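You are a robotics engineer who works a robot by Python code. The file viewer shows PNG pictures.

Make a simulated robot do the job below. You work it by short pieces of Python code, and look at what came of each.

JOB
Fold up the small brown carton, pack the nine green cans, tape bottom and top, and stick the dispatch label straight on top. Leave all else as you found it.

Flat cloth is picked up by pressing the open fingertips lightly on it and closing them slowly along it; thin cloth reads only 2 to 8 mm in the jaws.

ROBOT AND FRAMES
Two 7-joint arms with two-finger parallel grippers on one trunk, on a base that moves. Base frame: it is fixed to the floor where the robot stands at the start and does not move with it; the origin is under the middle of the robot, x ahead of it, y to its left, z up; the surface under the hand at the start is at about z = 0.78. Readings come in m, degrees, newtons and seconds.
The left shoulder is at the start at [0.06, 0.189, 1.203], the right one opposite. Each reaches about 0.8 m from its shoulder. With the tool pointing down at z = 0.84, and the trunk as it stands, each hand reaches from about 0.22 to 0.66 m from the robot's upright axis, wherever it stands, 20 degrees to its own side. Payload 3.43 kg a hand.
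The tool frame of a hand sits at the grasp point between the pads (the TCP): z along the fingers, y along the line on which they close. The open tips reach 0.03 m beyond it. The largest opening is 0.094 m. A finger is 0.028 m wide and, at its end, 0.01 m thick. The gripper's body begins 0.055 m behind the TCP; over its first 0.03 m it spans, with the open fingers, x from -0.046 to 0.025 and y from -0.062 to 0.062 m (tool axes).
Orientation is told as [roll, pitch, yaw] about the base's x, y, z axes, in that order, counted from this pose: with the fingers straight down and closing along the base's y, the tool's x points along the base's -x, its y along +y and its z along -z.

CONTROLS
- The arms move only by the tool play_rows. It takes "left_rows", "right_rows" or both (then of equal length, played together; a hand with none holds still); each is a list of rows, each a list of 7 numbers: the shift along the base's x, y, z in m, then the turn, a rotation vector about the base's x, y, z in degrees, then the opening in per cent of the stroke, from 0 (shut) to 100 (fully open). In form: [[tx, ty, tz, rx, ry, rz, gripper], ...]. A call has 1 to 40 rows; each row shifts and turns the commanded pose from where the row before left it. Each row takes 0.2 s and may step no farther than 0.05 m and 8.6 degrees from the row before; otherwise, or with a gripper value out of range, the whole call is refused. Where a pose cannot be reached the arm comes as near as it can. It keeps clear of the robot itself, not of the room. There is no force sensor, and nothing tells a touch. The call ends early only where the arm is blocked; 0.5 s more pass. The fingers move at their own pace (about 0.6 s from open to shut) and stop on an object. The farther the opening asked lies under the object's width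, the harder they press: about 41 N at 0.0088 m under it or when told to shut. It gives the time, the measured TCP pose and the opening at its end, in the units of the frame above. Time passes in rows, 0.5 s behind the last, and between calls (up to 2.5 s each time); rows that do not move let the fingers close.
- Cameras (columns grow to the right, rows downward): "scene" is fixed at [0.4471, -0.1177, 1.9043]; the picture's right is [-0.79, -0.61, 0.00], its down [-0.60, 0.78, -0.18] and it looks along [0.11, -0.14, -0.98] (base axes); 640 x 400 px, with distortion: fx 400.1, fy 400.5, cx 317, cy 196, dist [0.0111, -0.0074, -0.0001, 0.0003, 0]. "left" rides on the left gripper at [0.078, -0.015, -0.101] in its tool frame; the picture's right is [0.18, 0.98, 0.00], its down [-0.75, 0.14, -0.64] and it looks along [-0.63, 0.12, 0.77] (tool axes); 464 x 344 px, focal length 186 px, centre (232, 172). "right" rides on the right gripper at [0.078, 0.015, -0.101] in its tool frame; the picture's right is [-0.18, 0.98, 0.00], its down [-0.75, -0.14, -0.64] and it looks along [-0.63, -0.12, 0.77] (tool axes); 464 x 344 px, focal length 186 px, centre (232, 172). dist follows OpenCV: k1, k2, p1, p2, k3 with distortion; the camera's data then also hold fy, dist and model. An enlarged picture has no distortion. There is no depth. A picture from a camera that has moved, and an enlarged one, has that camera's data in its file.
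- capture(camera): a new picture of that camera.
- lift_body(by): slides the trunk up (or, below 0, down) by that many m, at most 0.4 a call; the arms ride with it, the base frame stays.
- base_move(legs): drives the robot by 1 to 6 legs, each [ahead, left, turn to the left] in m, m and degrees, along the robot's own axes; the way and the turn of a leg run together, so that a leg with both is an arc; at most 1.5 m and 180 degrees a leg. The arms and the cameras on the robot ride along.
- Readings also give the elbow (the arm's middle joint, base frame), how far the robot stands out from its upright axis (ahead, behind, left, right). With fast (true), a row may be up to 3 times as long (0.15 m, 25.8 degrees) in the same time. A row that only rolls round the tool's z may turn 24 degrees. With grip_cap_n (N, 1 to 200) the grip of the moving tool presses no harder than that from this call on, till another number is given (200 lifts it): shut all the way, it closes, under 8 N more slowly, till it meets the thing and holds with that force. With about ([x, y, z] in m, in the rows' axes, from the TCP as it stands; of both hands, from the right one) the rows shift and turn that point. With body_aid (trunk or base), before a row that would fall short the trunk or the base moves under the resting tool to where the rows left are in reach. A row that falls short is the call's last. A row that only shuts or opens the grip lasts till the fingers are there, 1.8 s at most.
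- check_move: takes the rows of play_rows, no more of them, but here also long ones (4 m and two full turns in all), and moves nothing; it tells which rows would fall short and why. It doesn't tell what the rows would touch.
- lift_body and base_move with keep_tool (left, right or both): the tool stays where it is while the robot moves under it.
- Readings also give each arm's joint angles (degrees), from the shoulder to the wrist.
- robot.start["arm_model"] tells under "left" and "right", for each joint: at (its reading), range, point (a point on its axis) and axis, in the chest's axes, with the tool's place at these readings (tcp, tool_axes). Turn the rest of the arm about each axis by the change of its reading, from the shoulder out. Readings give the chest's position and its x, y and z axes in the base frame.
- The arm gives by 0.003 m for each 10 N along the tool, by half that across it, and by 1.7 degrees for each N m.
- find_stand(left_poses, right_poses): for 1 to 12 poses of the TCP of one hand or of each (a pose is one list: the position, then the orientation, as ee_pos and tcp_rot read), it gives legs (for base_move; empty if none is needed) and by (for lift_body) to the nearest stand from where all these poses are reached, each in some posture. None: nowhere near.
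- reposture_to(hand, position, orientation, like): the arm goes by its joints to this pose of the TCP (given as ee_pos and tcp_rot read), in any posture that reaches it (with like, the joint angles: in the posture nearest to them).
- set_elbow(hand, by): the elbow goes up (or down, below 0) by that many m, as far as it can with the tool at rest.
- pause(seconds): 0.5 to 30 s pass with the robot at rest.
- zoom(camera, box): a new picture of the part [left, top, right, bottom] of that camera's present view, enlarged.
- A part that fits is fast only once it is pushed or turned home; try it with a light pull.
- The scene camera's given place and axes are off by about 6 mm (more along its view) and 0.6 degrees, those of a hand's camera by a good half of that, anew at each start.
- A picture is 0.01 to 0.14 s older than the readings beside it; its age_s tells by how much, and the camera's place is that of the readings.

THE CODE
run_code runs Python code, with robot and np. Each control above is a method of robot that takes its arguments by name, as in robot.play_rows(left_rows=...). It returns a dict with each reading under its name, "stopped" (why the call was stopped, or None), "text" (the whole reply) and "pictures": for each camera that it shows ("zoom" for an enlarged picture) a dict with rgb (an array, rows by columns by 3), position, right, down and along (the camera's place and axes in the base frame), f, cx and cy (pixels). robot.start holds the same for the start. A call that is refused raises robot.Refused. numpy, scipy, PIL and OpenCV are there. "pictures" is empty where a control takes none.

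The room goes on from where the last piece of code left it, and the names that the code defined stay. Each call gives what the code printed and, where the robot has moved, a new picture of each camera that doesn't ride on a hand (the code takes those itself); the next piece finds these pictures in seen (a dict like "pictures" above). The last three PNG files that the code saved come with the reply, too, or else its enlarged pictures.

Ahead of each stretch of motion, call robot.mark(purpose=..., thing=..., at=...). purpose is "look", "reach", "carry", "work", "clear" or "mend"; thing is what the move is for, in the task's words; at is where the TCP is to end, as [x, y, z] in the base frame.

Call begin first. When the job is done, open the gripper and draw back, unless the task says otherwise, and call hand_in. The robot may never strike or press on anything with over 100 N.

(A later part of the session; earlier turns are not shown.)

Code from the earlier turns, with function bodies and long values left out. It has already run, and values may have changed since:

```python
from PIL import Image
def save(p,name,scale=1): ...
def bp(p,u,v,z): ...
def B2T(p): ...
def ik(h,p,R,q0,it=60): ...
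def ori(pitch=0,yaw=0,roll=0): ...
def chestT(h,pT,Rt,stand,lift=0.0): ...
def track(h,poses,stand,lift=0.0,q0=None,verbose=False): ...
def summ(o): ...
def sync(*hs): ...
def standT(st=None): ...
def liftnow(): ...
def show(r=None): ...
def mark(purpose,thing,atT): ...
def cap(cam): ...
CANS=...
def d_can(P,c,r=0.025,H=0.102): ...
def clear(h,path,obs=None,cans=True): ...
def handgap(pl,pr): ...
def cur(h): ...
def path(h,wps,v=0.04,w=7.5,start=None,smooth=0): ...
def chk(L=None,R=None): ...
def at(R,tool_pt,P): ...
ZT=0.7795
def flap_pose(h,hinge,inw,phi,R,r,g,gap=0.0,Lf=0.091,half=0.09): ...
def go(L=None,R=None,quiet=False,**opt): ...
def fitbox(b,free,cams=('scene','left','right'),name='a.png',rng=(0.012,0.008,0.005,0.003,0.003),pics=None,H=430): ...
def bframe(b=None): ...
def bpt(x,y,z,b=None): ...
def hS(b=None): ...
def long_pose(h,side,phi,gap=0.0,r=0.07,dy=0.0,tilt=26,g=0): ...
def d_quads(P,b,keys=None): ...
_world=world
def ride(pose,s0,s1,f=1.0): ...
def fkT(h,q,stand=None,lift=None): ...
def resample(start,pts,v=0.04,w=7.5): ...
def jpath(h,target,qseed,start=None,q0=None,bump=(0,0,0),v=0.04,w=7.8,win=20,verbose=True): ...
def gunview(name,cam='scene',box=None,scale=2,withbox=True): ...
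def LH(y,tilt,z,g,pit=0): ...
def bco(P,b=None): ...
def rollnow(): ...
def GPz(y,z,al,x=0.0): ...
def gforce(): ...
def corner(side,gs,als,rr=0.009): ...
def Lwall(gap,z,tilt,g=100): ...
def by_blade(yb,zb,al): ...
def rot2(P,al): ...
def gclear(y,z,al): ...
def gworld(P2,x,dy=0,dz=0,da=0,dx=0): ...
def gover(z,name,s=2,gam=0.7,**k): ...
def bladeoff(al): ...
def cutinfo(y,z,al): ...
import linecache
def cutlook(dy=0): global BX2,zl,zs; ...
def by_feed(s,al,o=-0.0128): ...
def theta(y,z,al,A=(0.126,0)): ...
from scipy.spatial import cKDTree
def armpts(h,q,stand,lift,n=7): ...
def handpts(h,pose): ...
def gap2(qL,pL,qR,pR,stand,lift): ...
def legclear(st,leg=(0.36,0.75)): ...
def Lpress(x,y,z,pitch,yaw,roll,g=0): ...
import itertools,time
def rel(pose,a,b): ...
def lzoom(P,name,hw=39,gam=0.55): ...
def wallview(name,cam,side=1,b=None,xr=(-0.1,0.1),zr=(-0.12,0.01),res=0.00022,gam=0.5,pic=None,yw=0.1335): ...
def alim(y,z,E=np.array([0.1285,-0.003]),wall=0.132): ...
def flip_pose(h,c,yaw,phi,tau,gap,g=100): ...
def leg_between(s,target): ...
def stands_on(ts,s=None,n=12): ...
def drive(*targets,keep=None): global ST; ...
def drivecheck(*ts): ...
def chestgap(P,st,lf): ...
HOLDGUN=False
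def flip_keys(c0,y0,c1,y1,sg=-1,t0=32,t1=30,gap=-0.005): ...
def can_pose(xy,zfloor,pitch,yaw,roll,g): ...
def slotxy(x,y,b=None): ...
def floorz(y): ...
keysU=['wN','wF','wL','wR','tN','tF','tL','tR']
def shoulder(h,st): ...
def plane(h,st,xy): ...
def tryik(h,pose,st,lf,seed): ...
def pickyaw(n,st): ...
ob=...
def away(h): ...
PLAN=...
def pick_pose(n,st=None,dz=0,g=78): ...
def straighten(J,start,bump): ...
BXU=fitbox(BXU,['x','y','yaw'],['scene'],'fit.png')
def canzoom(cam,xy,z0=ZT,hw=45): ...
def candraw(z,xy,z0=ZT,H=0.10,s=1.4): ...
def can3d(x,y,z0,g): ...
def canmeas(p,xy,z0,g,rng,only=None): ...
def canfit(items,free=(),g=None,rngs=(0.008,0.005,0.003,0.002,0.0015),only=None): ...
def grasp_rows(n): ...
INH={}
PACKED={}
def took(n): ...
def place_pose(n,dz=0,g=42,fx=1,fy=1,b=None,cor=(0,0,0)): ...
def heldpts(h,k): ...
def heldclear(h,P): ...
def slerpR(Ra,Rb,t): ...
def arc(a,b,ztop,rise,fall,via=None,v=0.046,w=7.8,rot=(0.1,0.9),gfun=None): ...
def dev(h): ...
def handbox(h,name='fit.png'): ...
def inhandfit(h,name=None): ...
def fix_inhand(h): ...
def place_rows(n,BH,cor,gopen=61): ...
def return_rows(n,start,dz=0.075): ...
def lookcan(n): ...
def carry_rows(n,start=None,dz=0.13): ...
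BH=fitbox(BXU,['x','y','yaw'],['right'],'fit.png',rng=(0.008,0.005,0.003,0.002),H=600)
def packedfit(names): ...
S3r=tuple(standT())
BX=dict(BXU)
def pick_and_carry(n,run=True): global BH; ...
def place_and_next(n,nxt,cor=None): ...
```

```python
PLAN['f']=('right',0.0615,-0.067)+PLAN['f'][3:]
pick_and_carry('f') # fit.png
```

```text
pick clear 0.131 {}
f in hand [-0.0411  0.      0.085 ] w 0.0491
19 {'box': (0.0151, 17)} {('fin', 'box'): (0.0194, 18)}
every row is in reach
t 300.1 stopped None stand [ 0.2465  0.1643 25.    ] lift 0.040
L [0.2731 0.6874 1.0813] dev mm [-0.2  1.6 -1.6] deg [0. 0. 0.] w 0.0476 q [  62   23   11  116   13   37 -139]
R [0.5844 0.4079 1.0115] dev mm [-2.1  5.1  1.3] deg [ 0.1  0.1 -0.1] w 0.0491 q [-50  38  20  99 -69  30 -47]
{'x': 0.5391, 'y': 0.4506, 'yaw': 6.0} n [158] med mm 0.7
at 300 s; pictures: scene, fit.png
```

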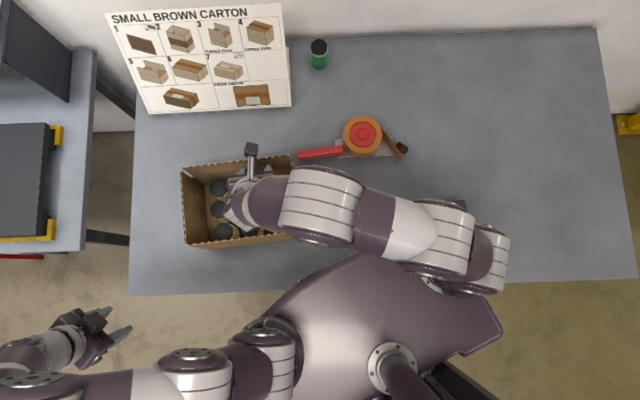

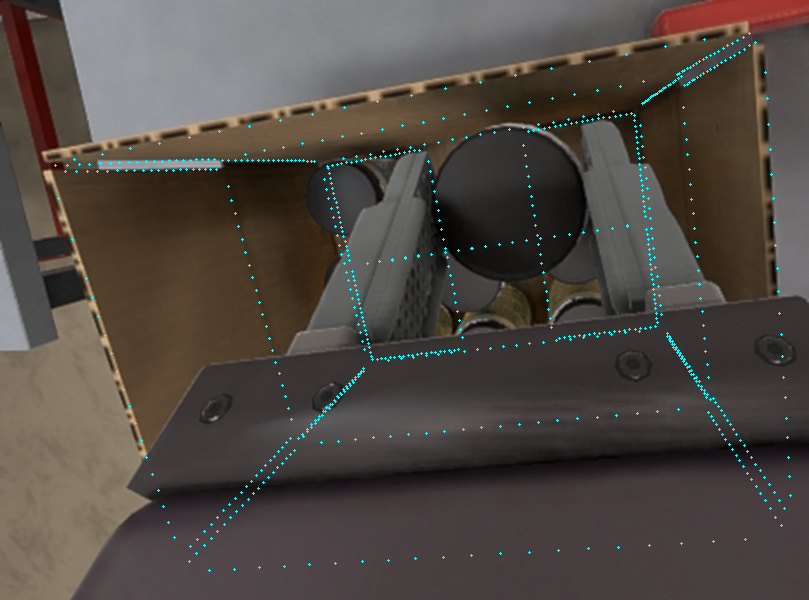

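```python
PLAN['f']=('right',0.0628,-0.067)+PLAN['f'][3:]
cor=0.5*dev('right')
P0=path('right',[place_pose('f',0.10,fy=0.86,b=BH,cor=cor)+(1,),place_pose('f',0.08,fy=0.86,b=BH,cor=cor)+(1,)])
mark('carry','green can',place_pose('f')[0]); go(None,P0)
print((1000*(dev('right')-cor)).round(1))
_pr=place_rows
def place_rows(n,BH,cor,gopen=59):
    dn,up=_pr(n,BH,cor,gopen); z=cur('right')[0][2]; return [k for k in dn if k[0][2]<z-0.005],up
if dev('right')[2]<0.004: place_and_next('f','d') # a.png
```

```text
t 300.9 stopped None stand [ 0.2465  0.1643 25.    ] lift 0.040
L [0.2726 0.6871 1.0814] dev mm [-0.7  1.4 -1.5] deg [0. 0. 0.] w 0.0476 q [  62   23   11  116   13   37 -139]
R [0.5997 0.4006 0.9596] dev mm [-2.   4.   0.1] deg [0.1 0.1 0. ] w 0.0491 q [-48  43  26  93 -80  28 -38]
[-0.9  1.4 -0.6]
inside {('fin', 'box'): (0.0059, 8), ('body', 'box'): (0.0044, 7), ('cam', 'box'): (0.0108, 5)} {'i': 0.0137}
12 {('fin', 'box'): (0.0035, 0), ('fin', 'card'): (0.0061, 8), ('body', 'card'): (0.017, 10)}
Traceback (most recent call last):
  File "code180", line 9, in <module>
    if dev('right')[2]<0.004: place_and_next('f','d') # a.png
                              ~~~~~~~~~~~~~~^^^^^^^^^
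  File "code171", line 9, in place_and_next
    if RB: cc=clear('right',RB,ob); print(len(RB),cc); assert min([v[0] for v in cc.values()]+[1])>0.006
                                                              ^^^^^^^^^^^^^^^^^^^^^^^^^^^^^^^^^^^^^^^^^^
AssertionError
at 301 s; pictures: scene
```

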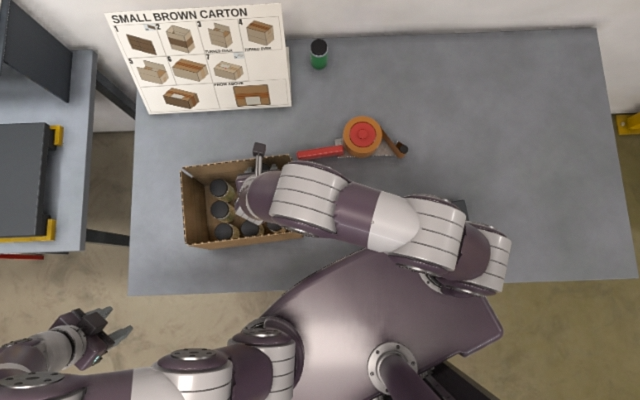

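```python
_arc=arc; BOW=np.zeros(3)
def arc(a,b,*args,**kw):
    P=_arc(a,b,*args,**{**kw,'v':0.043}); D=(b[0]-a[0])[:2]
    return [(k[0]+BOW*np.sin(np.pi*np.clip((k[0]-a[0])[:2]@D/(D@D),0,1)),k[1],k[2]) for k in P]
def place_rows(n,BH,cor,gopen=59):
    dn,up=_pr(n,BH,cor,gopen); z=cur('right')[0][2]
    up[-1]=place_pose(n,0.085,g=gopen+4,fx=0.75,fy=0.86,b=BH,cor=cor)
    return [k for k in dn if k[0][2]<z-0.005],up
BOW=np.array([0,-0.06,0.0])
place_and_next('f','d') # a.png
```

```text
inside {('fin', 'box'): (0.0069, 0), ('body', 'box'): (0.0044, 7), ('cam', 'box'): (0.0108, 5)} {'i': 0.0137}
13 {('fin', 'box'): (0.0191, 0), ('fin', 'card'): (0.0242, 12), ('body', 'card'): (0.0186, 12)}
every row is in reach
at the bottom, off by mm [-0.  -0.5  0.8]
t 306.5 stopped None stand [ 0.2465  0.1643 25.    ] lift 0.041
L [0.2738 0.6867 1.083 ] dev mm [0.5 0.9 0.1] deg [0. 0. 0.] w 0.0476 q [  62   23   11  116   13   37 -140]
R [0.9737 0.2543 0.948 ] dev mm [-2.4  0.7  0.5] deg [-0.   0.1  0. ] w 0.0758 q [   0   80   -8   61  -32   22 -128]
d shift [ 0.0018 -0.0002] 0.18
a [0.0003 0.0718] c [0.0577 0.0694] b [-0.0511 -0.0698] h [-0.0599  0.067 ] g [-0.0594 -0.0029] i [ 0.0073 -0.0692] e [-0.0038  0.0012] f [ 0.0636 -0.0694] 0.12
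at 307 s; pictures: scene, a.png
```

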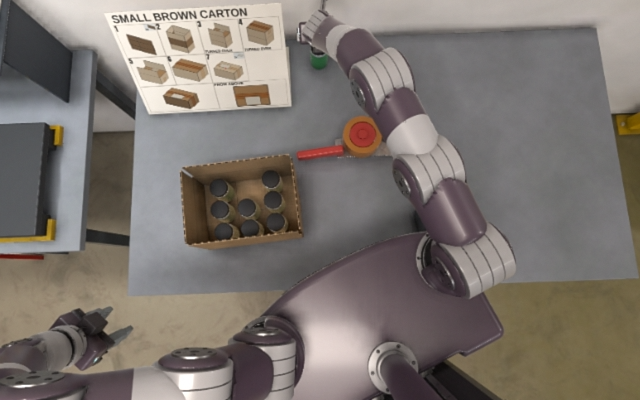

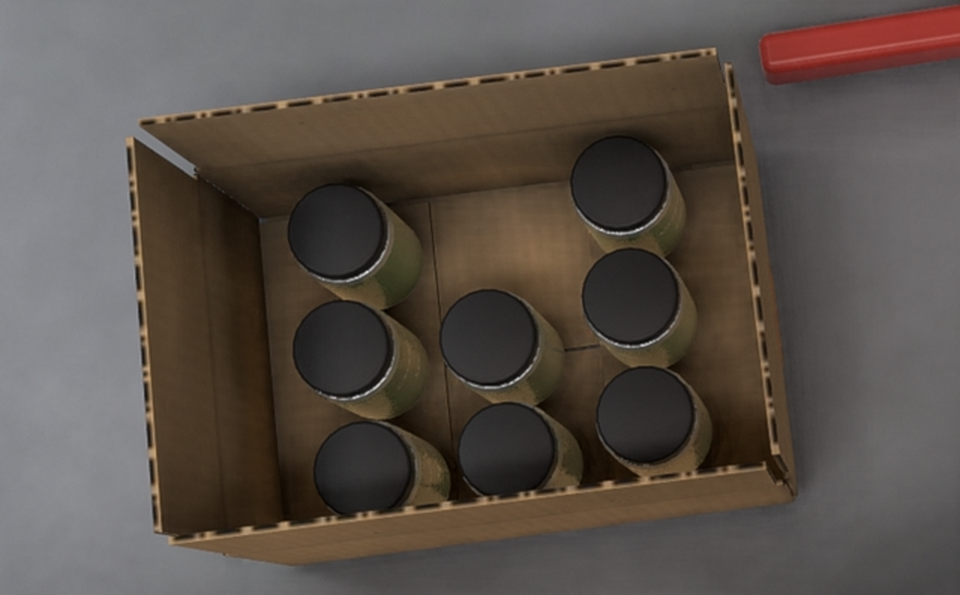

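```python
PLAN['d']=('right',0.057,0.0015)+PLAN['d'][3:]
pick_and_carry('d') # fit.png
```

```text
pick clear 1 {('fin', 'card'): (0.0255, 0), ('body', 'card'): (0.0183, 2)}
d in hand [-0.0395  0.      0.0855] w 0.0491
17 {'box': (0.0185, 15)} {('body', 'card'): (0.0186, 0), ('fin', 'box'): (0.0242, 16)}
every row is in reach
Traceback (most recent call last):
  File "code182", line 2, in <module>
    pick_and_carry('d') # fit.png
    ~~~~~~~~~~~~~~^^^^^
  File "code170", line 13, in pick_and_carry
    mark('carry','green can',place_pose(n)[0]); go(None,C)
                                                ~~^^^^^^^^
  File "code58", line 5, in go
    s=_go(L,R,quiet=quiet,**opt)
  File "code21", line 83, in go
    ST=robot.play_rows(**kw)
Refused: row 13 steps farther than a row can; nothing moved
at 308 s; pictures: scene
```

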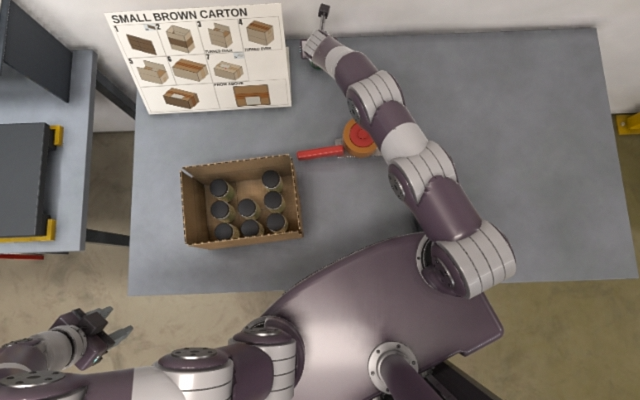

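```python
C=resample(cur('right'),carry_rows('d'),0.046,7.8); print(len(C),heldclear('right',C),clear('right',C,ob))
mark('carry','green can',place_pose('d')[0]); go(None,C); BOW=np.zeros(3)
BH=fitbox(BXU,['x','y','yaw'],['right'],'fit.png',rng=(0.008,0.005,0.003,0.002),H=600)
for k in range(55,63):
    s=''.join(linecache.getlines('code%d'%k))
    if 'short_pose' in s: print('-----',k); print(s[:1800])
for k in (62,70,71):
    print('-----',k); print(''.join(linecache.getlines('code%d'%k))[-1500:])
```

```text
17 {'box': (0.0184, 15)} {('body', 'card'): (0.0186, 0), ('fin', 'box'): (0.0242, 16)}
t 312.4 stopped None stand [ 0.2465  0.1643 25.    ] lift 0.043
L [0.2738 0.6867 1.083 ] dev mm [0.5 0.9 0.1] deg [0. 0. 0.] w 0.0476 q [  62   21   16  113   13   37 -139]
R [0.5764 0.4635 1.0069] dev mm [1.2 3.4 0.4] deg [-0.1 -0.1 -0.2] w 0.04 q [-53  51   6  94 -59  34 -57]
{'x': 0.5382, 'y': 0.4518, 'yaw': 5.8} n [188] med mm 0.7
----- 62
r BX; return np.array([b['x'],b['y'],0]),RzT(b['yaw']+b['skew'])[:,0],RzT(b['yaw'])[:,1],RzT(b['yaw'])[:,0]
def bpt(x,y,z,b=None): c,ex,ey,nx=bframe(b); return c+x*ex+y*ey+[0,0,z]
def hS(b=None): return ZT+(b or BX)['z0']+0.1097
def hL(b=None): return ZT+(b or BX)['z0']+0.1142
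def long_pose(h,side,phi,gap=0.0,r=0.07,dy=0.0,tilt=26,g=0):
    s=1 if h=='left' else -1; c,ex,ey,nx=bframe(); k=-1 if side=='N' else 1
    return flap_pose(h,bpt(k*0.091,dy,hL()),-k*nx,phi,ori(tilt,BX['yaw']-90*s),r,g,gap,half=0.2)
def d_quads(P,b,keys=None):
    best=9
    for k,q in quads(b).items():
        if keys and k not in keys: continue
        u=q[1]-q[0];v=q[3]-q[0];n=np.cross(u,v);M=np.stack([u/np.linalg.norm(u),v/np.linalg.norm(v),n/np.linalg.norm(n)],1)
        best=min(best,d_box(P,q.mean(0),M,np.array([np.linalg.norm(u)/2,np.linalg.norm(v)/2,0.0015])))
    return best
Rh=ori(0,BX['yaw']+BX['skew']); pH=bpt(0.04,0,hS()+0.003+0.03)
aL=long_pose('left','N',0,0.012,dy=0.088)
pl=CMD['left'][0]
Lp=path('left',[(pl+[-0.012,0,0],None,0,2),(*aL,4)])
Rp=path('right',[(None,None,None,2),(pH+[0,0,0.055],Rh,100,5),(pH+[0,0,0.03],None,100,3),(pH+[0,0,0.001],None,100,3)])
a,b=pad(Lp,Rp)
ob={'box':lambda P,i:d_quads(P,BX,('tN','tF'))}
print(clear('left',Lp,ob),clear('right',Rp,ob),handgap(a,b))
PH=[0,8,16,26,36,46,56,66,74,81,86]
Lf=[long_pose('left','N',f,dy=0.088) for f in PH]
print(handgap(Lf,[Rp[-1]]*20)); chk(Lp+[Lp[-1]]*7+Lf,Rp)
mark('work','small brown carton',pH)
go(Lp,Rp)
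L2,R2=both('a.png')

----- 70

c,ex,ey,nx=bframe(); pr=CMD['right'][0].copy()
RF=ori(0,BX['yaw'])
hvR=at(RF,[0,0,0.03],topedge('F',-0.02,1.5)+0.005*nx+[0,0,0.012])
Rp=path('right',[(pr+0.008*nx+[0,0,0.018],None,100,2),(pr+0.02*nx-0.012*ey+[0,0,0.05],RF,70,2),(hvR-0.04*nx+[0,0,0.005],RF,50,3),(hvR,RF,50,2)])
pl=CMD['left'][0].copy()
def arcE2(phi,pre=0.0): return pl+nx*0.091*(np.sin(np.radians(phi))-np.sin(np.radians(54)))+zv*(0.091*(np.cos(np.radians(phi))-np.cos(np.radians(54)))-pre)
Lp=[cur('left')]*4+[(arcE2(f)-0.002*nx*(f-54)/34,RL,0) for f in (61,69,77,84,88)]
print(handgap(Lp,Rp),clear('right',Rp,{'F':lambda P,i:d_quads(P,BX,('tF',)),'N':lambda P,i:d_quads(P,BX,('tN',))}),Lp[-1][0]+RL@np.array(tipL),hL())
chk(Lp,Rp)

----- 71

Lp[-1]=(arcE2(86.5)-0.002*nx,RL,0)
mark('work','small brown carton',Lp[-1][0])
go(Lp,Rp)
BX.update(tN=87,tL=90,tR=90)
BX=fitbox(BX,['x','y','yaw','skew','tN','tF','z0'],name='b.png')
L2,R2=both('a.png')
at 312 s; pictures: scene, fit.png
```

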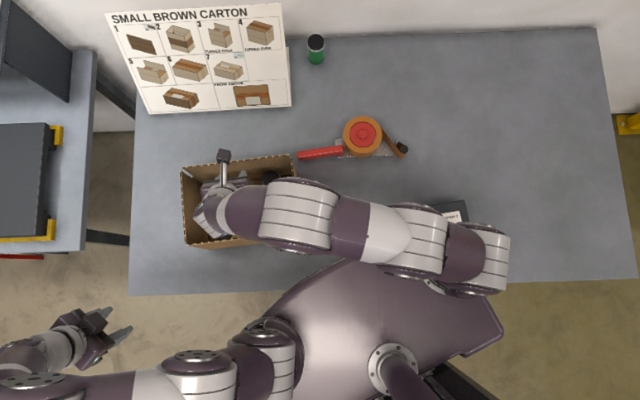

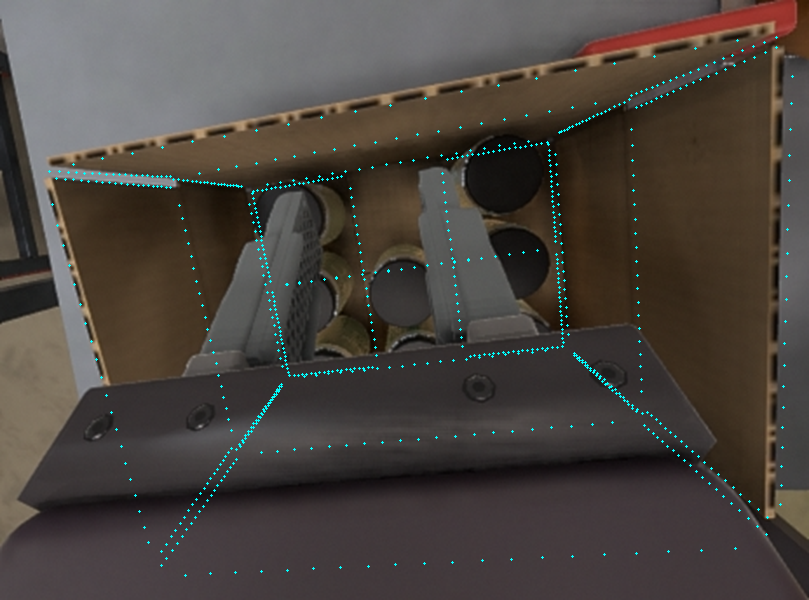

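```python
f=cap('scene'); c_=B2T(bp(f,316,42,ZT+0.09))[:2]; print(c_)
z=canzoom('scene',c_,hw=53); xy,g,r=canfit([(z,c_,ZT)],rngs=(0.006,0.004,0.002)); print(xy,r)
Image.fromarray(candraw(z,xy[0],H=0.09,s=2)).save('a.png')
CANS['d']=tuple(xy[0]+[-0.004,0.001])
for dz in (0,0.075): q,e,m=tryik('right',pick_pose('d',dz=dz),S3r,liftnow(),[20,70,30,40,-20,30,-140]); print(q.round(),round(e,4),round(m))
print(clear('right',[pick_pose('d'),pick_pose('d',dz=0.075)],ob,cans=False))
```

```text
[1.0039 0.2622]
[array([1.007 , 0.2624])] 0.29
[  -0.  111.  -14.   17.  -18.   39. -145.] 0.0081 12
[  -0.   86.   -1.   36.  -22.   33. -140.] 0.0 22
{('body', 'card'): (0.0094, 0), ('fin', 'card'): (0.0209, 1)}
at 312 s; pictures: a.png
```

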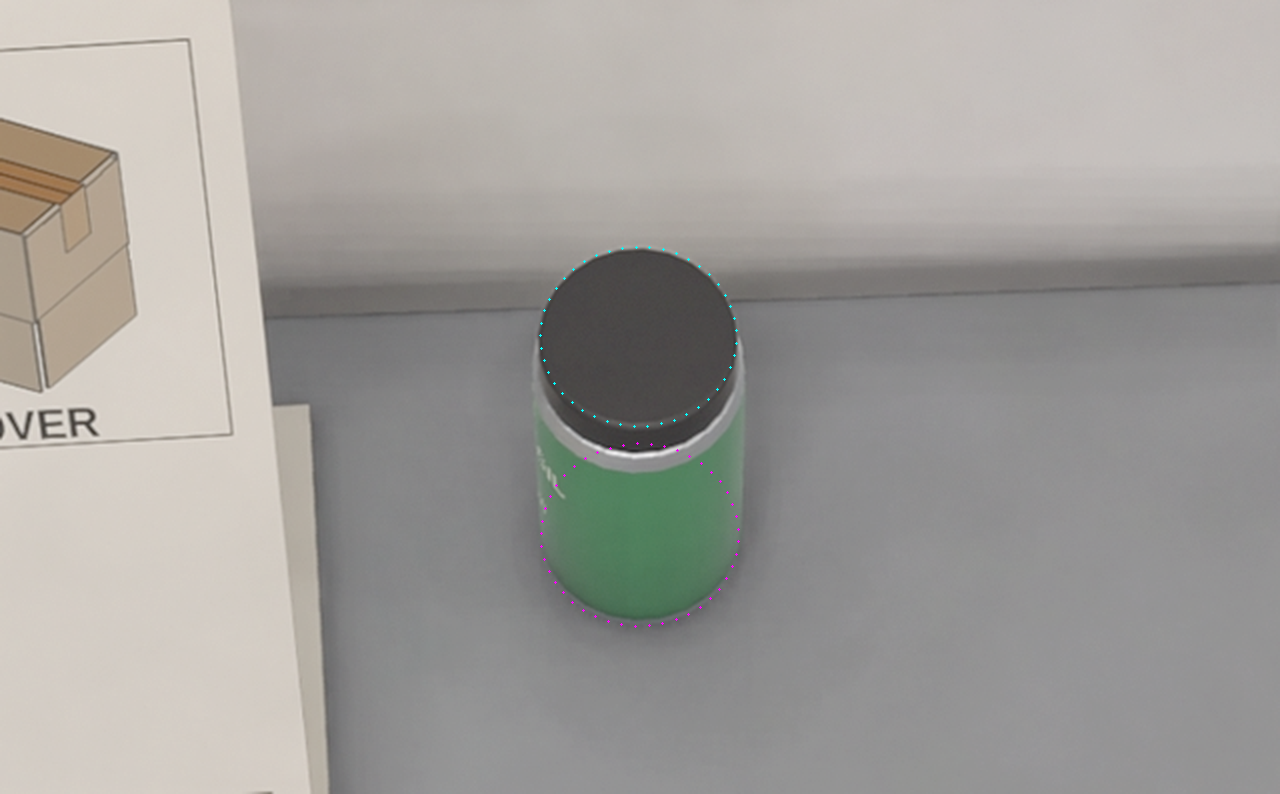

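```python
HGR=0.074
for pitch,hp in ((35,-20),(35,-10),(35,-3),(38,-10)):
    PLAN['d']=('right',0.057,0.0015,pitch,180,0,hp)
    q,e,m=tryik('right',pick_pose('d'),S3r,liftnow(),[0,80,10,40,-20,30,-140])
    R=ori(pitch,0,180); INH['right']=R.T@(np.array([0,0,0])-can_pose((0,0),0,pitch,0,180,0)[0])
    W=_world('right',*place_pose('d',g=59))
    print(pitch,hp,q.round(),round(e,4),round(m),clear('right',[pick_pose('d'),pick_pose('d',dz=0.075)],ob,cans=False),{k:round(d_quads(P,BXU,keysU),4) for k,P in W.items()},
          {m:round(float(min(d_can(P-[0,0,0.0065],c,0.0245,0.09) for P in W.values())),4) for m,c in PACKED.items() if m in 'cfeai'})
```

```text
35 -20 [  -1.  106.   -8.   24.  -29.   29. -133.] 0.0 18 {('body', 'card'): (0.0093, 0), ('fin', 'card'): (0.0204, 1)} {'fin': np.float64(0.0138), 'body': np.float64(0.0034), 'cam': np.float64(0.0133)} {'a': 0.0108, 'c': -0.0001, 'i': 0.0074, 'e': 0.0141, 'f': 0.0033}
35 -10 [   1.   99.   -4.   33.  -22.   19. -149.] 0.0 22 {('body', 'card'): (0.018, 1), ('fin', 'card'): (0.0258, 1)} {'fin': np.float64(0.0138), 'body': np.float64(0.0034), 'cam': np.float64(0.0133)} {'a': 0.0108, 'c': -0.0001, 'i': 0.0074, 'e': 0.0141, 'f': 0.0033}
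35 -3 [   3.   97.   -2.   34.   -8.   16. -170.] 0.0 2 {('body', 'card'): (0.0226, 1)} {'fin': np.float64(0.0138), 'body': np.float64(0.0034), 'cam': np.float64(0.0133)} {'a': 0.0108, 'c': -0.0001, 'i': 0.0074, 'e': 0.0141, 'f': 0.0033}
38 -10 [   1.   97.   -2.   38.  -36.   13. -134.] 0.0 24 {('body', 'card'): (0.0183, 1), ('fin', 'card'): (0.0259, 1)} {'fin': np.float64(0.0136), 'body': np.float64(-0.0007), 'cam': np.float64(0.0184)} {'a': 0.0096, 'c': 0.0, 'i': 0.0062, 'e': 0.0126, 'f': 0.0035}
at 312 s; pictures: none, as the robot has not moved
```

```python
HGR=0.077; PLAN['d']=('right',0.058,0.0005,33,180,0,-11)
BOW=np.array([0,-0.07,0]); a=cur('right'); b=pick_pose('d',dz=0.07)
RB=resample(a,arc(a,b,a[0][2]+0.035,0.02,0.02,rot=(0.15,0.95)),0.046,7.8); BOW=np.zeros(3)
cc=clear('right',RB,ob); print(len(RB),cc); chk(None,RB+[pick_pose('d')])
assert min(v[0] for v in cc.values())>0.008
mark('mend','green can',pick_pose('d')[0]); go(None,RB)
z=lookcan('d'); save(cap('right'),'a.png',2)
```

```text
13 {('fin', 'box'): (0.0211, 1), ('fin', 'card'): (0.0207, 10), ('body', 'card'): (0.0149, 11)}
check(14/1): every row is in reach
t 315.6 stopped None stand [ 0.2465  0.1643 25.    ] lift 0.036
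L [0.2738 0.6867 1.083 ] dev mm [0.5 0.9 0.1] deg [0. 0. 0.] w 0.0476 q [  62   20   16  112   13   38 -139]
R [0.9922 0.2626 0.9422] dev mm [-2.8  0.7  3.1] deg [-0.3  0.2  0.1] w 0.076 q [   1   84  -11   59  -25   18 -145]
d shift [-0.0003 -0.0024] 0.28
at 316 s; pictures: scene, a.png
```

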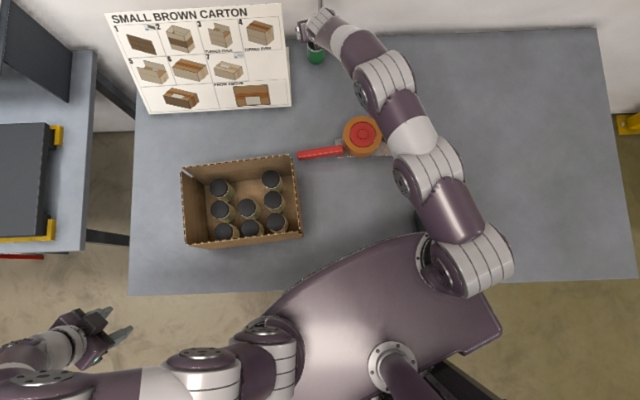

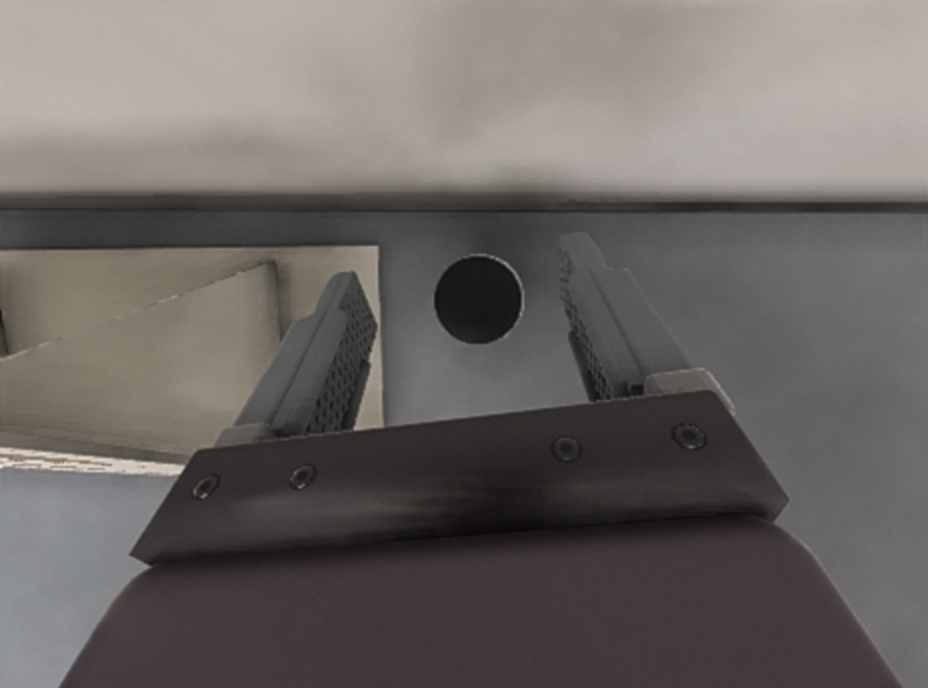

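```python
G=path('right',[pick_pose('d',dz=0.04)+(1,),pick_pose('d',dz=0.014)+(1,),pick_pose('d')+(1,),pick_pose('d',g=68)+(1,),pick_pose('d',g=38)+(1,)])
mark('mend','green can',G[-1][0]); go(None,G); took('d')
p,R,g=cur('right'); ex_=np.array([-0.94,-0.34,0])
U=[(p+[0,0,0.005],R,g),(p+[0,0,0.016]+0.003*ex_,R,g),(p+[0,0,0.035]+0.01*ex_,R,g)]
mark('carry','green can',place_pose('d')[0]); go(None,U)
save(cap('right'),'a.png',2)
```

```text
t 317.9 stopped None stand [ 0.2465  0.1643 25.    ] lift 0.036
L [0.2745 0.6868 1.083 ] dev mm [1.2 1.  0.1] deg [0. 0. 0.] w 0.0476 q [  62   20   16  112   13   38 -139]
R [0.9929 0.2619 0.8709] dev mm [-1.7  2.3  1.8] deg [ 0.   0.2 -0.1] w 0.0488 q [   1   97  -11   45  -23   18 -146]
d in hand [-0.0416  0.      0.0819] w 0.0488
t 319.1 stopped None stand [ 0.2465  0.1643 25.    ] lift 0.037
L [0.2748 0.6871 1.0815] dev mm [ 1.5  1.4 -1.4] deg [0. 0. 0.] w 0.0476 q [  62   20   16  112   13   39 -139]
R [0.9844 0.2589 0.9062] dev mm [-0.8  2.7  2.1] deg [ 0.   0.2 -0.1] w 0.0488 q [   1   86   -8   57  -31   14 -138]
at 319 s; pictures: scene, a.png
```

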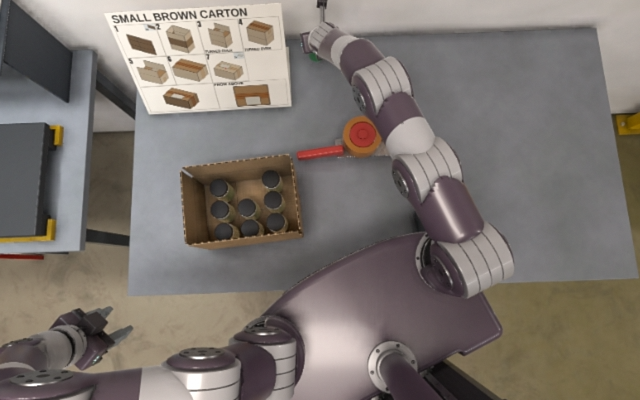

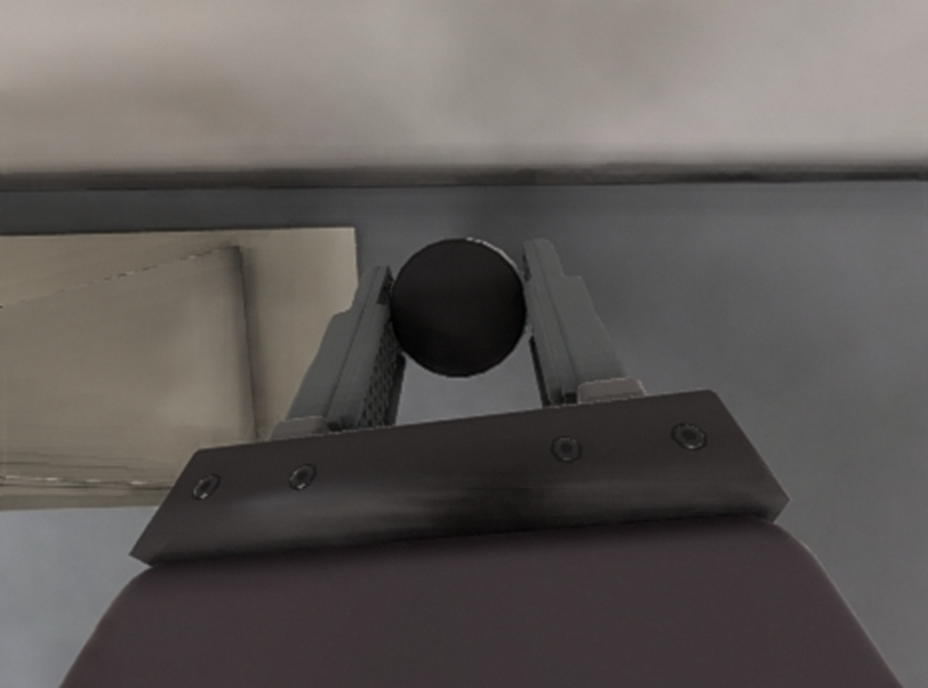

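```python
place_pose.__defaults__=(0,38,1,1,None,(0,0,0))
BOW=np.array([0,-0.07,0]); a=cur('right'); b=place_pose('d',0.13,fx=0.78)
C=resample(a,arc(a,b,place_pose('d',0.235)[0][2],0.03,0.085,rot=(0.12,0.75)),0.042,7.8); BOW=np.zeros(3)
C=[(k[0],k[1],38) for k in C]
hc,cc=heldclear('right',C),clear('right',C,ob); print(len(C),hc,cc); chk(None,C)
assert min(v[0] for v in list(hc.values())+list(cc.values()))>0.008
go(None,C)
BH=fitbox(BXU,['x','y','yaw'],['right'],'fit.png',rng=(0.008,0.005,0.003,0.002),H=600)
```

```text
17 {'box': (0.0177, 15)} {('body', 'card'): (0.0195, 1), ('fin', 'box'): (0.0237, 16)}
check(17/1): every row is in reach
t 323.5 stopped None stand [ 0.2465  0.1643 25.    ] lift 0.039
L [0.2744 0.6875 1.0814] dev mm [ 1.1  1.7 -1.5] deg [0. 0. 0.] w 0.0476 q [  62   18   21  110   13   39 -139]
R [0.5747 0.4625 1.0035] dev mm [-0.1  3.3 -0.6] deg [-0.1 -0.1  0.3] w 0.0488 q [-54  49  10  92 -63  36 -52]
{'x': 0.5389, 'y': 0.4506, 'yaw': 5.9} n [174] med mm 0.8
at 324 s; pictures: scene, fit.png
```

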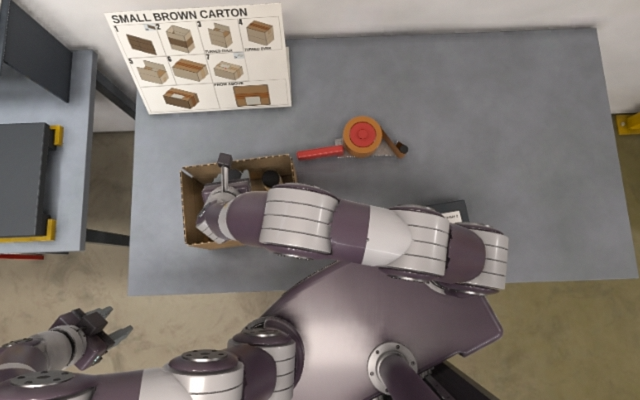

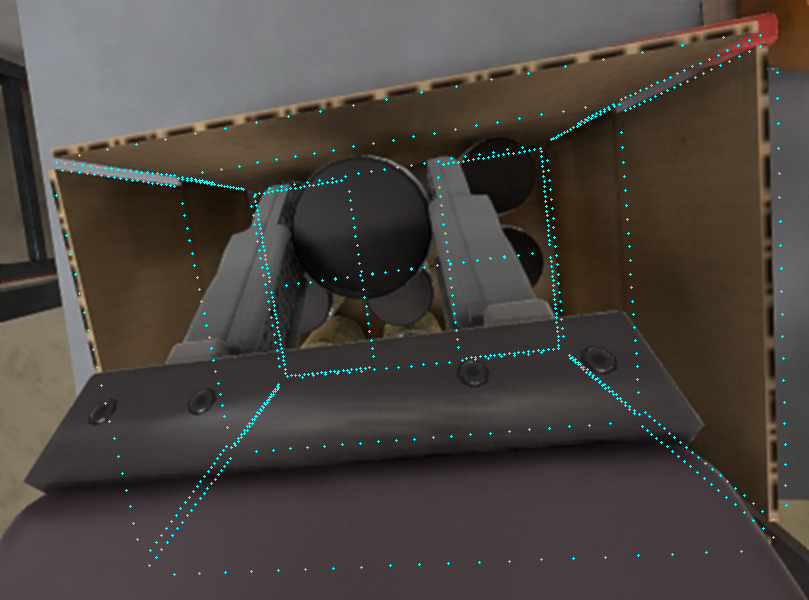

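```python
place_and_next('d',None)
save(cap('right'),'a.png',2)
```

```text
inside {('fin', 'box'): (0.0124, 0), ('body', 'box'): (0.011, 5), ('cam', 'box'): (0.0143, 6)} {'c': 0.0059, 'i': 0.0049, 'e': 0.0115, 'f': 0.0021}
every row is in reach
at the bottom, off by mm [ 0.9 -1.8 -1.3]
at 326 s; pictures: scene, a.png
```

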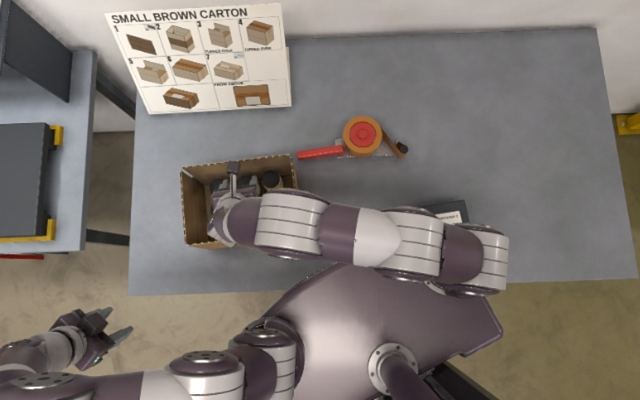

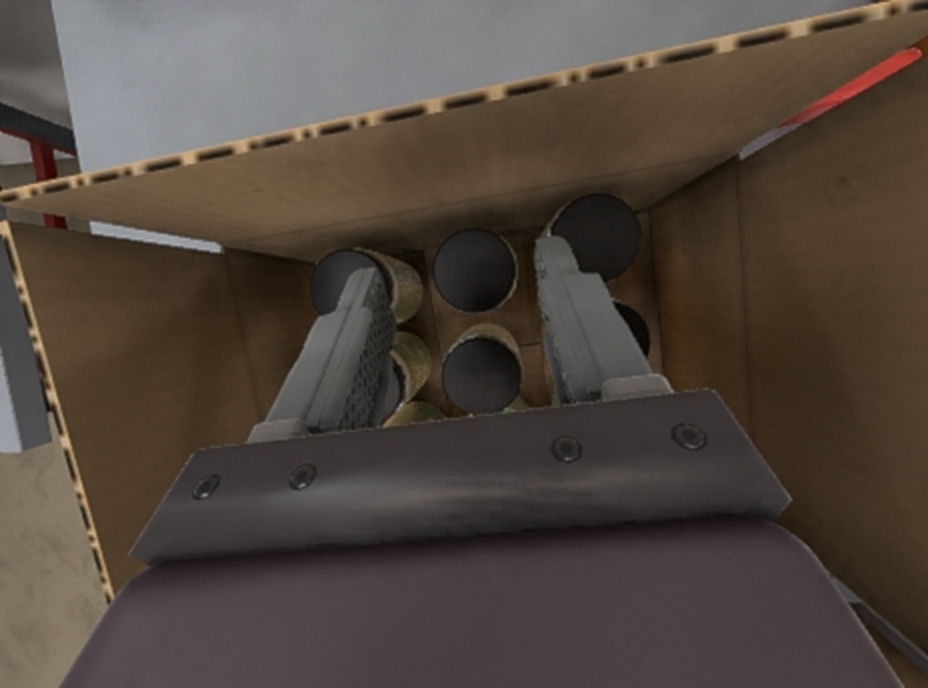

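```python
BXC=dict(BXU); BXC.update(tN=90,tF=90,tL=90,tR=90)
def holdsearch(B,stands,lifts=(0.10,),top=2):
    global BX,HOLDGUN
    sv=BX; BX=B; HOLDGUN=True
    gk=[GPz(0.128,0.008,46),GPz(0.141,-0.012,57),GPz(0.141,-0.058,57)]
    tR=cKDTree(np.vstack([handpts('right',k) for k in gk])); cands=[]
    for x,y,pitch,yw in itertools.product((0.06,),(-0.06,-0.02,0.03),(15,30,45),(-150,-130,-110,-90,-70)):
        pL=Lpress(x,y,0,pitch,B['yaw']+yw,0); HL=handpts('left',pL); g=tR.query(HL)[0].min()
        if g>0.02: cands.append((x,y,pitch,yw,pL,HL,g))
    for st in stands:
      for lf in lifts:
        lc=min(legclear(st),legclear(st,(0.49,0.98)))
        if lc<0.02: continue
        tr=track('right',[k[:2] for k in gk],st,lf,[-50,70,36,73,10,-90,-50]); AR=np.vstack([armpts('right',t[0],st,lf) for t in tr]); tA=cKDTree(AR)
        sh=np.r_[shoulder('left',st),1.2026+lf]; best=[]
        for x,y,pitch,yw,pL,HL,g in cands:
            if np.linalg.norm(pL[0]-0.205*pL[1][:,2]-sh)>0.595: continue
            for seed in ([0,80,20,35,45,40,-120],[0,80,20,35,-135,-50,60]):
                q,e,m=ik('left',*chestT('left',pL[0],pL[1],st,lf),seed,it=20)
                if e>0.002 or m<4: continue
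                AL=armpts('left',q,st,lf); gg=min(g,tR.query(AL)[0].min()-0.05,tA.query(HL)[0].min()-0.05,tA.query(AL)[0].min()-0.11); best.append((round(float(gg),3),y,pitch,yw,q.round().astype(int).tolist()))
        best.sort(key=lambda b:-b[0])
        if best and best[0][0]>-0.005: print(st,lf,'leg %.2f'%lc,'j1R %d'%min(t[0][0] for t in tr),summ(tr),best[:top])
    BX=sv; HOLDGUN=False
t0=time.time()
holdsearch(BXC,list(itertools.product((0.02,0.06,0.10),(0.76,0.84,0.92),(-10,-25,-45,-60,-75,-88))),lifts=(0.10,0.2),top=1); print(time.time()-t0)
```

```text
(0.02, 0.76, -75) 0.2 leg 0.05 j1R -81 err 0.030 margin 17 [(0.007, -0.06, 15, -130, [40, 103, 0, 32, 21, 46, -103])]
(0.02, 0.84, -75) 0.1 leg 0.03 j1R -71 err 0.000 margin 40 [(0.014, -0.06, 15, -110, [32, 87, 3, 40, 19, 44, -74])]
(0.02, 0.84, -75) 0.2 leg 0.03 j1R -71 err 0.030 margin 17 [(0.037, -0.02, 15, -110, [35, 104, -1, 32, 21, 40, -79])]
(0.02, 0.84, -88) 0.2 leg 0.06 j1R -79 err 0.047 margin 18 [(0.035, -0.06, 15, -110, [49, 108, -5, 28, 20, 44, -79])]
(0.02, 0.92, -88) 0.1 leg 0.06 j1R -70 err 0.000 margin 24 [(0.02, -0.06, 15, -70, [40, 91, -4, 42, 7, 37, -20])]
(0.06, 0.84, -88) 0.2 leg 0.02 j1R -79 err 0.017 margin 11 [(0.016, -0.06, 15, -130, [47, 100, 3, 34, 22, 43, -99])]
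(0.06, 0.92, -60) 0.1 leg 0.03 j1R -49 err 0.000 margin 35 [(0.021, -0.02, 30, -110, [13, 98, -3, 30, 37, 44, -81])]
(0.06, 0.92, -88) 0.1 leg 0.02 j1R -68 err 0.000 margin 39 [(0.028, -0.06, 15, -110, [40, 88, 2, 39, 18, 44, -68])]
(0.06, 0.92, -88) 0.2 leg 0.02 j1R -68 err 0.031 margin 17 [(0.037, -0.02, 15, -110, [43, 104, -1, 32, 20, 39, -74])]
15.021545648574829
at 326 s; pictures: none, as the robot has not moved
```

```python
S4s=(0.125,0.42,12); LF4=0.10
def sflapL(phi,r,gap=0.0,tilt=30,x=-0.012):
    c,ex,ey,nx=bframe(); return flap_pose('left',bpt(x,0.1305,hS()),-ey,phi,ori(tilt,BX['yaw']-90),r,0,gap)
def sflapR(phi,r,gap=0.0,x=0.034):
    t=np.radians(phi); e=np.array([np.sin(t),np.cos(t)]); n=np.array([-np.cos(t),np.sin(t)]); P=np.array([-0.1305,0])+r*e+(0.003+gap)*n
    if phi>90: P[1]+=0.010*np.tan(t-np.pi/2)
    R=ori(0,BX['yaw']); return (at(R,[0,-0.047,0.03],bpt(x,P[0],hS()+P[1])),R,100)
PHL=[0,5,13,24,37,50,63,75,86,94,97,97,97,97]; RL_=[0.078,0.078,0.076,0.072,0.067,0.062,0.057,0.052,0.049,0.048,0.048,0.048,0.048,0.048]
PHR=[0,0,2,7,15,26,38,50,62,73,83,91,97,100]; RR_=[0.076]*6+[0.077,0.078,0.08,0.082,0.083,0.084,0.084,0.084]
FLs=[sflapL(p,r) for p,r in zip(PHL,RL_)]; FRs=[sflapR(p,r) for p,r in zip(PHR,RR_)]
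print(handgap(FLs,FRs))
print([round(float(d_quads(handpts('right',k),{**BX,'tL':p},('tL',))),3) for k,p in zip(FRs,PHL)])
obL={'long':lambda P,i:d_quads(P,BX,('tN','tF','wN','wF','wL','wR'))}
print(clear('left',FLs,obL),clear('right',FRs,obL))
a=track('left',[k[:2] for k in FLs],S4s,LF4,[0,40,40,70,30,30,-110]); b=track('right',[k[:2] for k in FRs],S4s,LF4,[0,40,40,70,0,20,20])
print(summ(a),a[0][0].round(),a[-1][0].round(),summ(b),b[0][0].round(),b[-1][0].round())
print([round(float(gap2(x[0],k,y[0],m,S4s,LF4)),3) for x,k,y,m in zip(a,FLs,b,FRs)])
PHN=[0,5,13,24,36,48,60,71,80,87]
FN=[long_pose('left','N',f,dy=0.088,r=r,tilt=30) for f,r in zip(PHN,[0.079,0.079,0.078,0.076,0.073,0.07,0.068,0.066,0.065,0.065])]
print(handgap(FN,[FRs[-1]]*20),[round(float(d_quads(handpts('right',FRs[-1]),{**BX,'tN':f},('tN',))),3) for f in PHN])
a=track('left',[k[:2] for k in FN],S4s,LF4,a[-1][0]); print(summ(a),a[0][0].round(),a[-1][0].round(),[round(float(gap2(x[0],k,b[-1][0],FRs[-1],S4s,LF4)),3) for x,k in zip(a,FN)])
```

```text
(0.0231, 13)
[0.154, 0.147, 0.132, 0.11, 0.085, 0.057, 0.037, 0.029, 0.031, 0.029, 0.019, 0.008, -0.0, -0.0]
{('body', 'long'): (0.0185, 9)} {('body', 'long'): (0.0077, 13), ('cam', 'long'): (0.0164, 13)}
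err 0.000 margin 15 [   3.   28.   62.   67.   50.   40. -143.] [  -7.   37.   75.   46.   57.   37. -140.] err 0.000 margin 33 [-7. 33. 44. 81.  0. 22. 13.] [-19.  55.  34.  72.   0.  19.  25.]
[0.16, 0.152, 0.138, 0.119, 0.097, 0.076, 0.061, 0.051, 0.041, 0.031, 0.026, 0.025, 0.024, 0.023]
(0.0381, 9) [0.018, 0.014, 0.015, 0.019, 0.028, 0.034, 0.031, 0.024, 0.02, 0.02]
err 0.000 margin 12 [  -6.    5.   83.   78.   67.   33. -153.] [  -6.   32.   76.   52.   59.   36. -144.] [0.046, 0.044, 0.043, 0.044, 0.048, 0.052, 0.045, 0.041, 0.04, 0.038]
at 326 s; pictures: none, as the robot has not moved
```

```python
mark('clear','green can',cur('right')[0]+[0,0,0.1])
ST=robot.lift_body(by=float(LF4-liftnow())); sync()
hvR=sflapR(0,0.076,gap=0.025); hvR=(hvR[0]+[0,0,0.065],hvR[1],100)
tgt=rel(hvR,S4s,S3r); a=cur('right'); mid=ori(10,100,0)
via=lambda u: slerpR(a[1],mid,2*u) if u<0.5 else slerpR(mid,tgt[1],2*u-1)
Rp=arc(a,tgt,1.075,0.035,0.0,via=via,rot=(0.1,1.0)); Rp=resample(a,Rp,0.046,8.2)
cc=clear('right',Rp,ob); print(len(Rp),cc,tgt[0]); chk(None,Rp)
assert min([v[0] for v in cc.values()]+[1])>0.01
mark('reach','small brown carton',hvR[0]); go(None,Rp)
drivecheck(S4s)
```

```text
22 {} [0.7113 0.1973 1.0632]
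check(22/1): every row is in reach
t 333.3 stopped None stand [ 0.2465  0.1643 25.    ] lift 0.100
L [0.2755 0.6875 1.1436] dev mm [ 0.1 -0.5  0.5] deg [ 0.1 -0.1  0. ] w 0.0476 q [  62   17   22  109   13   39 -139]
R [0.7109 0.197  1.0621] dev mm [-0.4 -0.4 -1.1] deg [-0.2  0.2  0. ] w 0.0919 q [ -4  39  10 110   0  22  10]
legs [0.034, 0.295, 0.46] box L 0.231 R 0.045 maxX 0.33 0.75 low 1.111 1.032
at 333 s; pictures: scene
```

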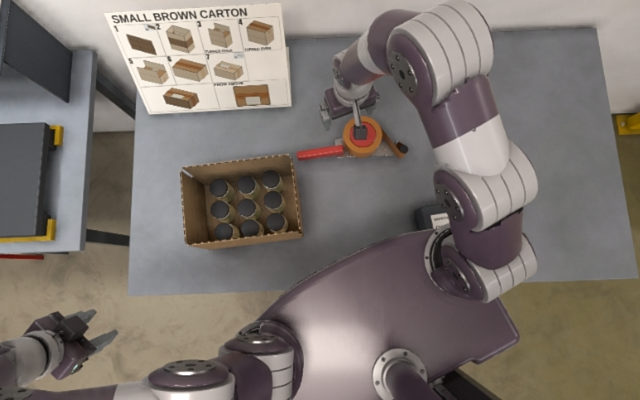

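```python
PACKED['d']=slotxy(0.058,0); packedfit(''.join(PACKED))
BXU=fitbox(BXU,['x','y','yaw','tN','tF','tL','tR'],['scene'],None,rng=(0.005,0.003,0.002)); BX=dict(BXU)
drive(S4s); S4r=tuple(standT())
FLs=[sflapL(p,r) for p,r in zip(PHL,RL_)]; FRs=[sflapR(p,r) for p,r in zip(PHR,RR_)]
aL=sflapL(0,0.078,gap=0.012); aR=sflapR(0,0.076,gap=0.012)
Lp=path('left',[(aL[0]+[-0.02,0.05,0.05],aL[1],0),aL],v=0.042,smooth=1)
Rp=path('right',[(aR[0]+[0,-0.004,0.03],aR[1],100),aR],v=0.03); Rp=[cur('right')]*(len(Lp)-len(Rp))+Rp
print(len(Lp),clear('left',Lp,ob),clear('right',Rp,ob)); chk(Lp+FLs,Rp+FRs)
mark('reach','small brown carton',aR[0]); go(Lp,Rp)
BH=fitbox(BX,['x','y','yaw'],['left','right'],'fit.png',rng=(0.008,0.005,0.003,0.002))
```

```text
a [0.0004 0.0718] c [0.0575 0.0696] b [-0.0511 -0.0697] h [-0.0599  0.067 ] g [-0.0595 -0.0029] i [ 0.0074 -0.0691] e [-0.0037  0.0012] f [ 0.0636 -0.0695] d [ 0.0562 -0.0034] 0.13
{'x': 0.5396, 'y': 0.4552, 'yaw': 6.0, 'tN': 0.7, 'tF': 1.1, 'tL': 1.2, 'tR': 0.0} n [322] med mm 0.7
t 335.8 stopped None stand [ 0.1283  0.4208 11.9   ] lift 0.099
L [0.2692 0.9251 1.143 ] dev mm [0. 0. 0.] deg [0. 0. 0.] w 0.0476 q [  62   17   22  109   13   39 -139]
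R [0.5838 0.349  1.0627] dev mm [0. 0. 0.] deg [0. 0. 0.] w 0.0919 q [ -4  39  10 110   0  22  10]
11 {('fin', 'box'): (0.0142, 10)} {('fin', 'box'): (0.0124, 10)}
check(25/1): every row is in reach
t 338.5 stopped None stand [ 0.1283  0.4208 11.9   ] lift 0.101
L [0.5089 0.6223 0.9961] dev mm [-0.7 -3.3 -0.1] deg [-0.   0.1 -0.4] w 0.0001 q [   5   40   37   89   58   35 -155]
R [0.5827 0.3581 0.996 ] dev mm [-1.  -2.7 -2.2] deg [-0.1  0.1  0.1] w 0.0919 q [ -5  48  13 105  -1  14  12]
{'x': 0.5385, 'y': 0.4526, 'yaw': 6.0} n [108, 151] med mm 0.6
at 339 s; pictures: scene, fit.png
```

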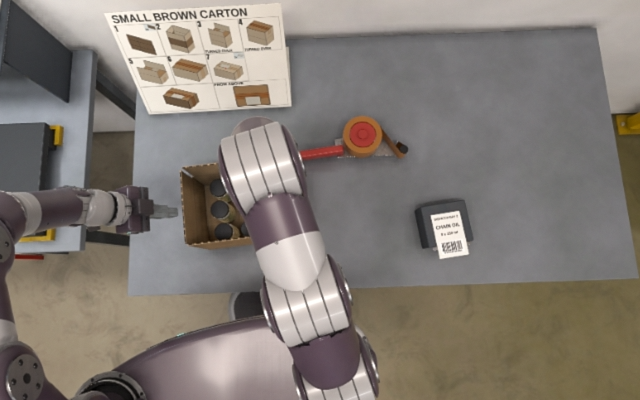

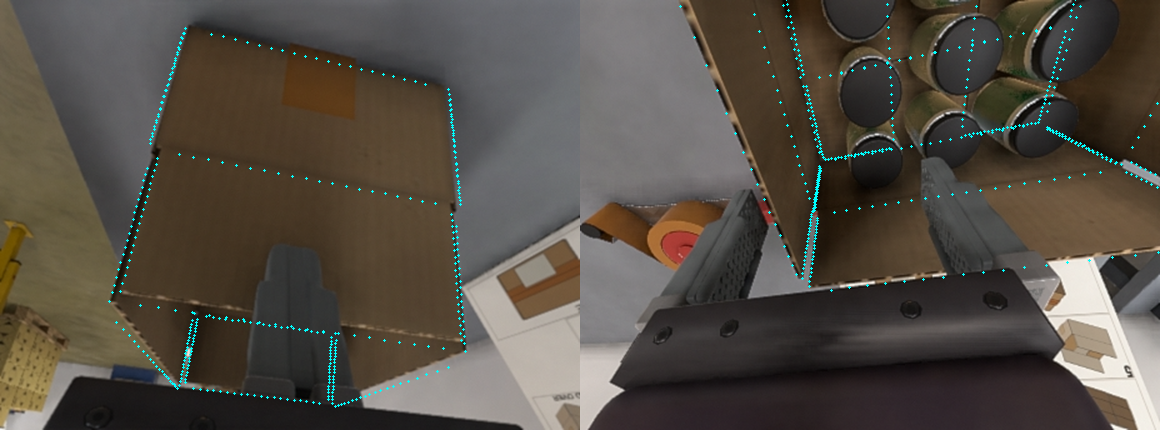

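```python
mark('work','small brown carton',FRs[-1][0])
go(FLs[:9],FRs[:9])
b=dict(BX); b.update(tL=86,tR=62)
BH=fitbox(b,['x','y','yaw','tL','tR'],['scene','left','right'],'fit.png',rng=(0.012,0.008,0.005,0.003))
```

```text
t 340.8 stopped None stand [ 0.1283  0.4208 11.9   ] lift 0.100
L [0.517  0.5457 0.9324] dev mm [-0.6 -5.   1.7] deg [-0.3  0.1 -0.4] w 0.0001 q [  -7   49   42   79   74   32 -161]
R [0.5766 0.4413 0.9613] dev mm [ 1.6 -3.2 -1.1] deg [-0.6  0.1 -0.1] w 0.0922 q [-17  56  12  96  -2  16  25]
{'x': 0.5387, 'y': 0.452, 'yaw': 5.7, 'tL': 82.9, 'tR': 61.6} n [167, 121, 89] med mm 0.8
at 341 s; pictures: scene, fit.png
```

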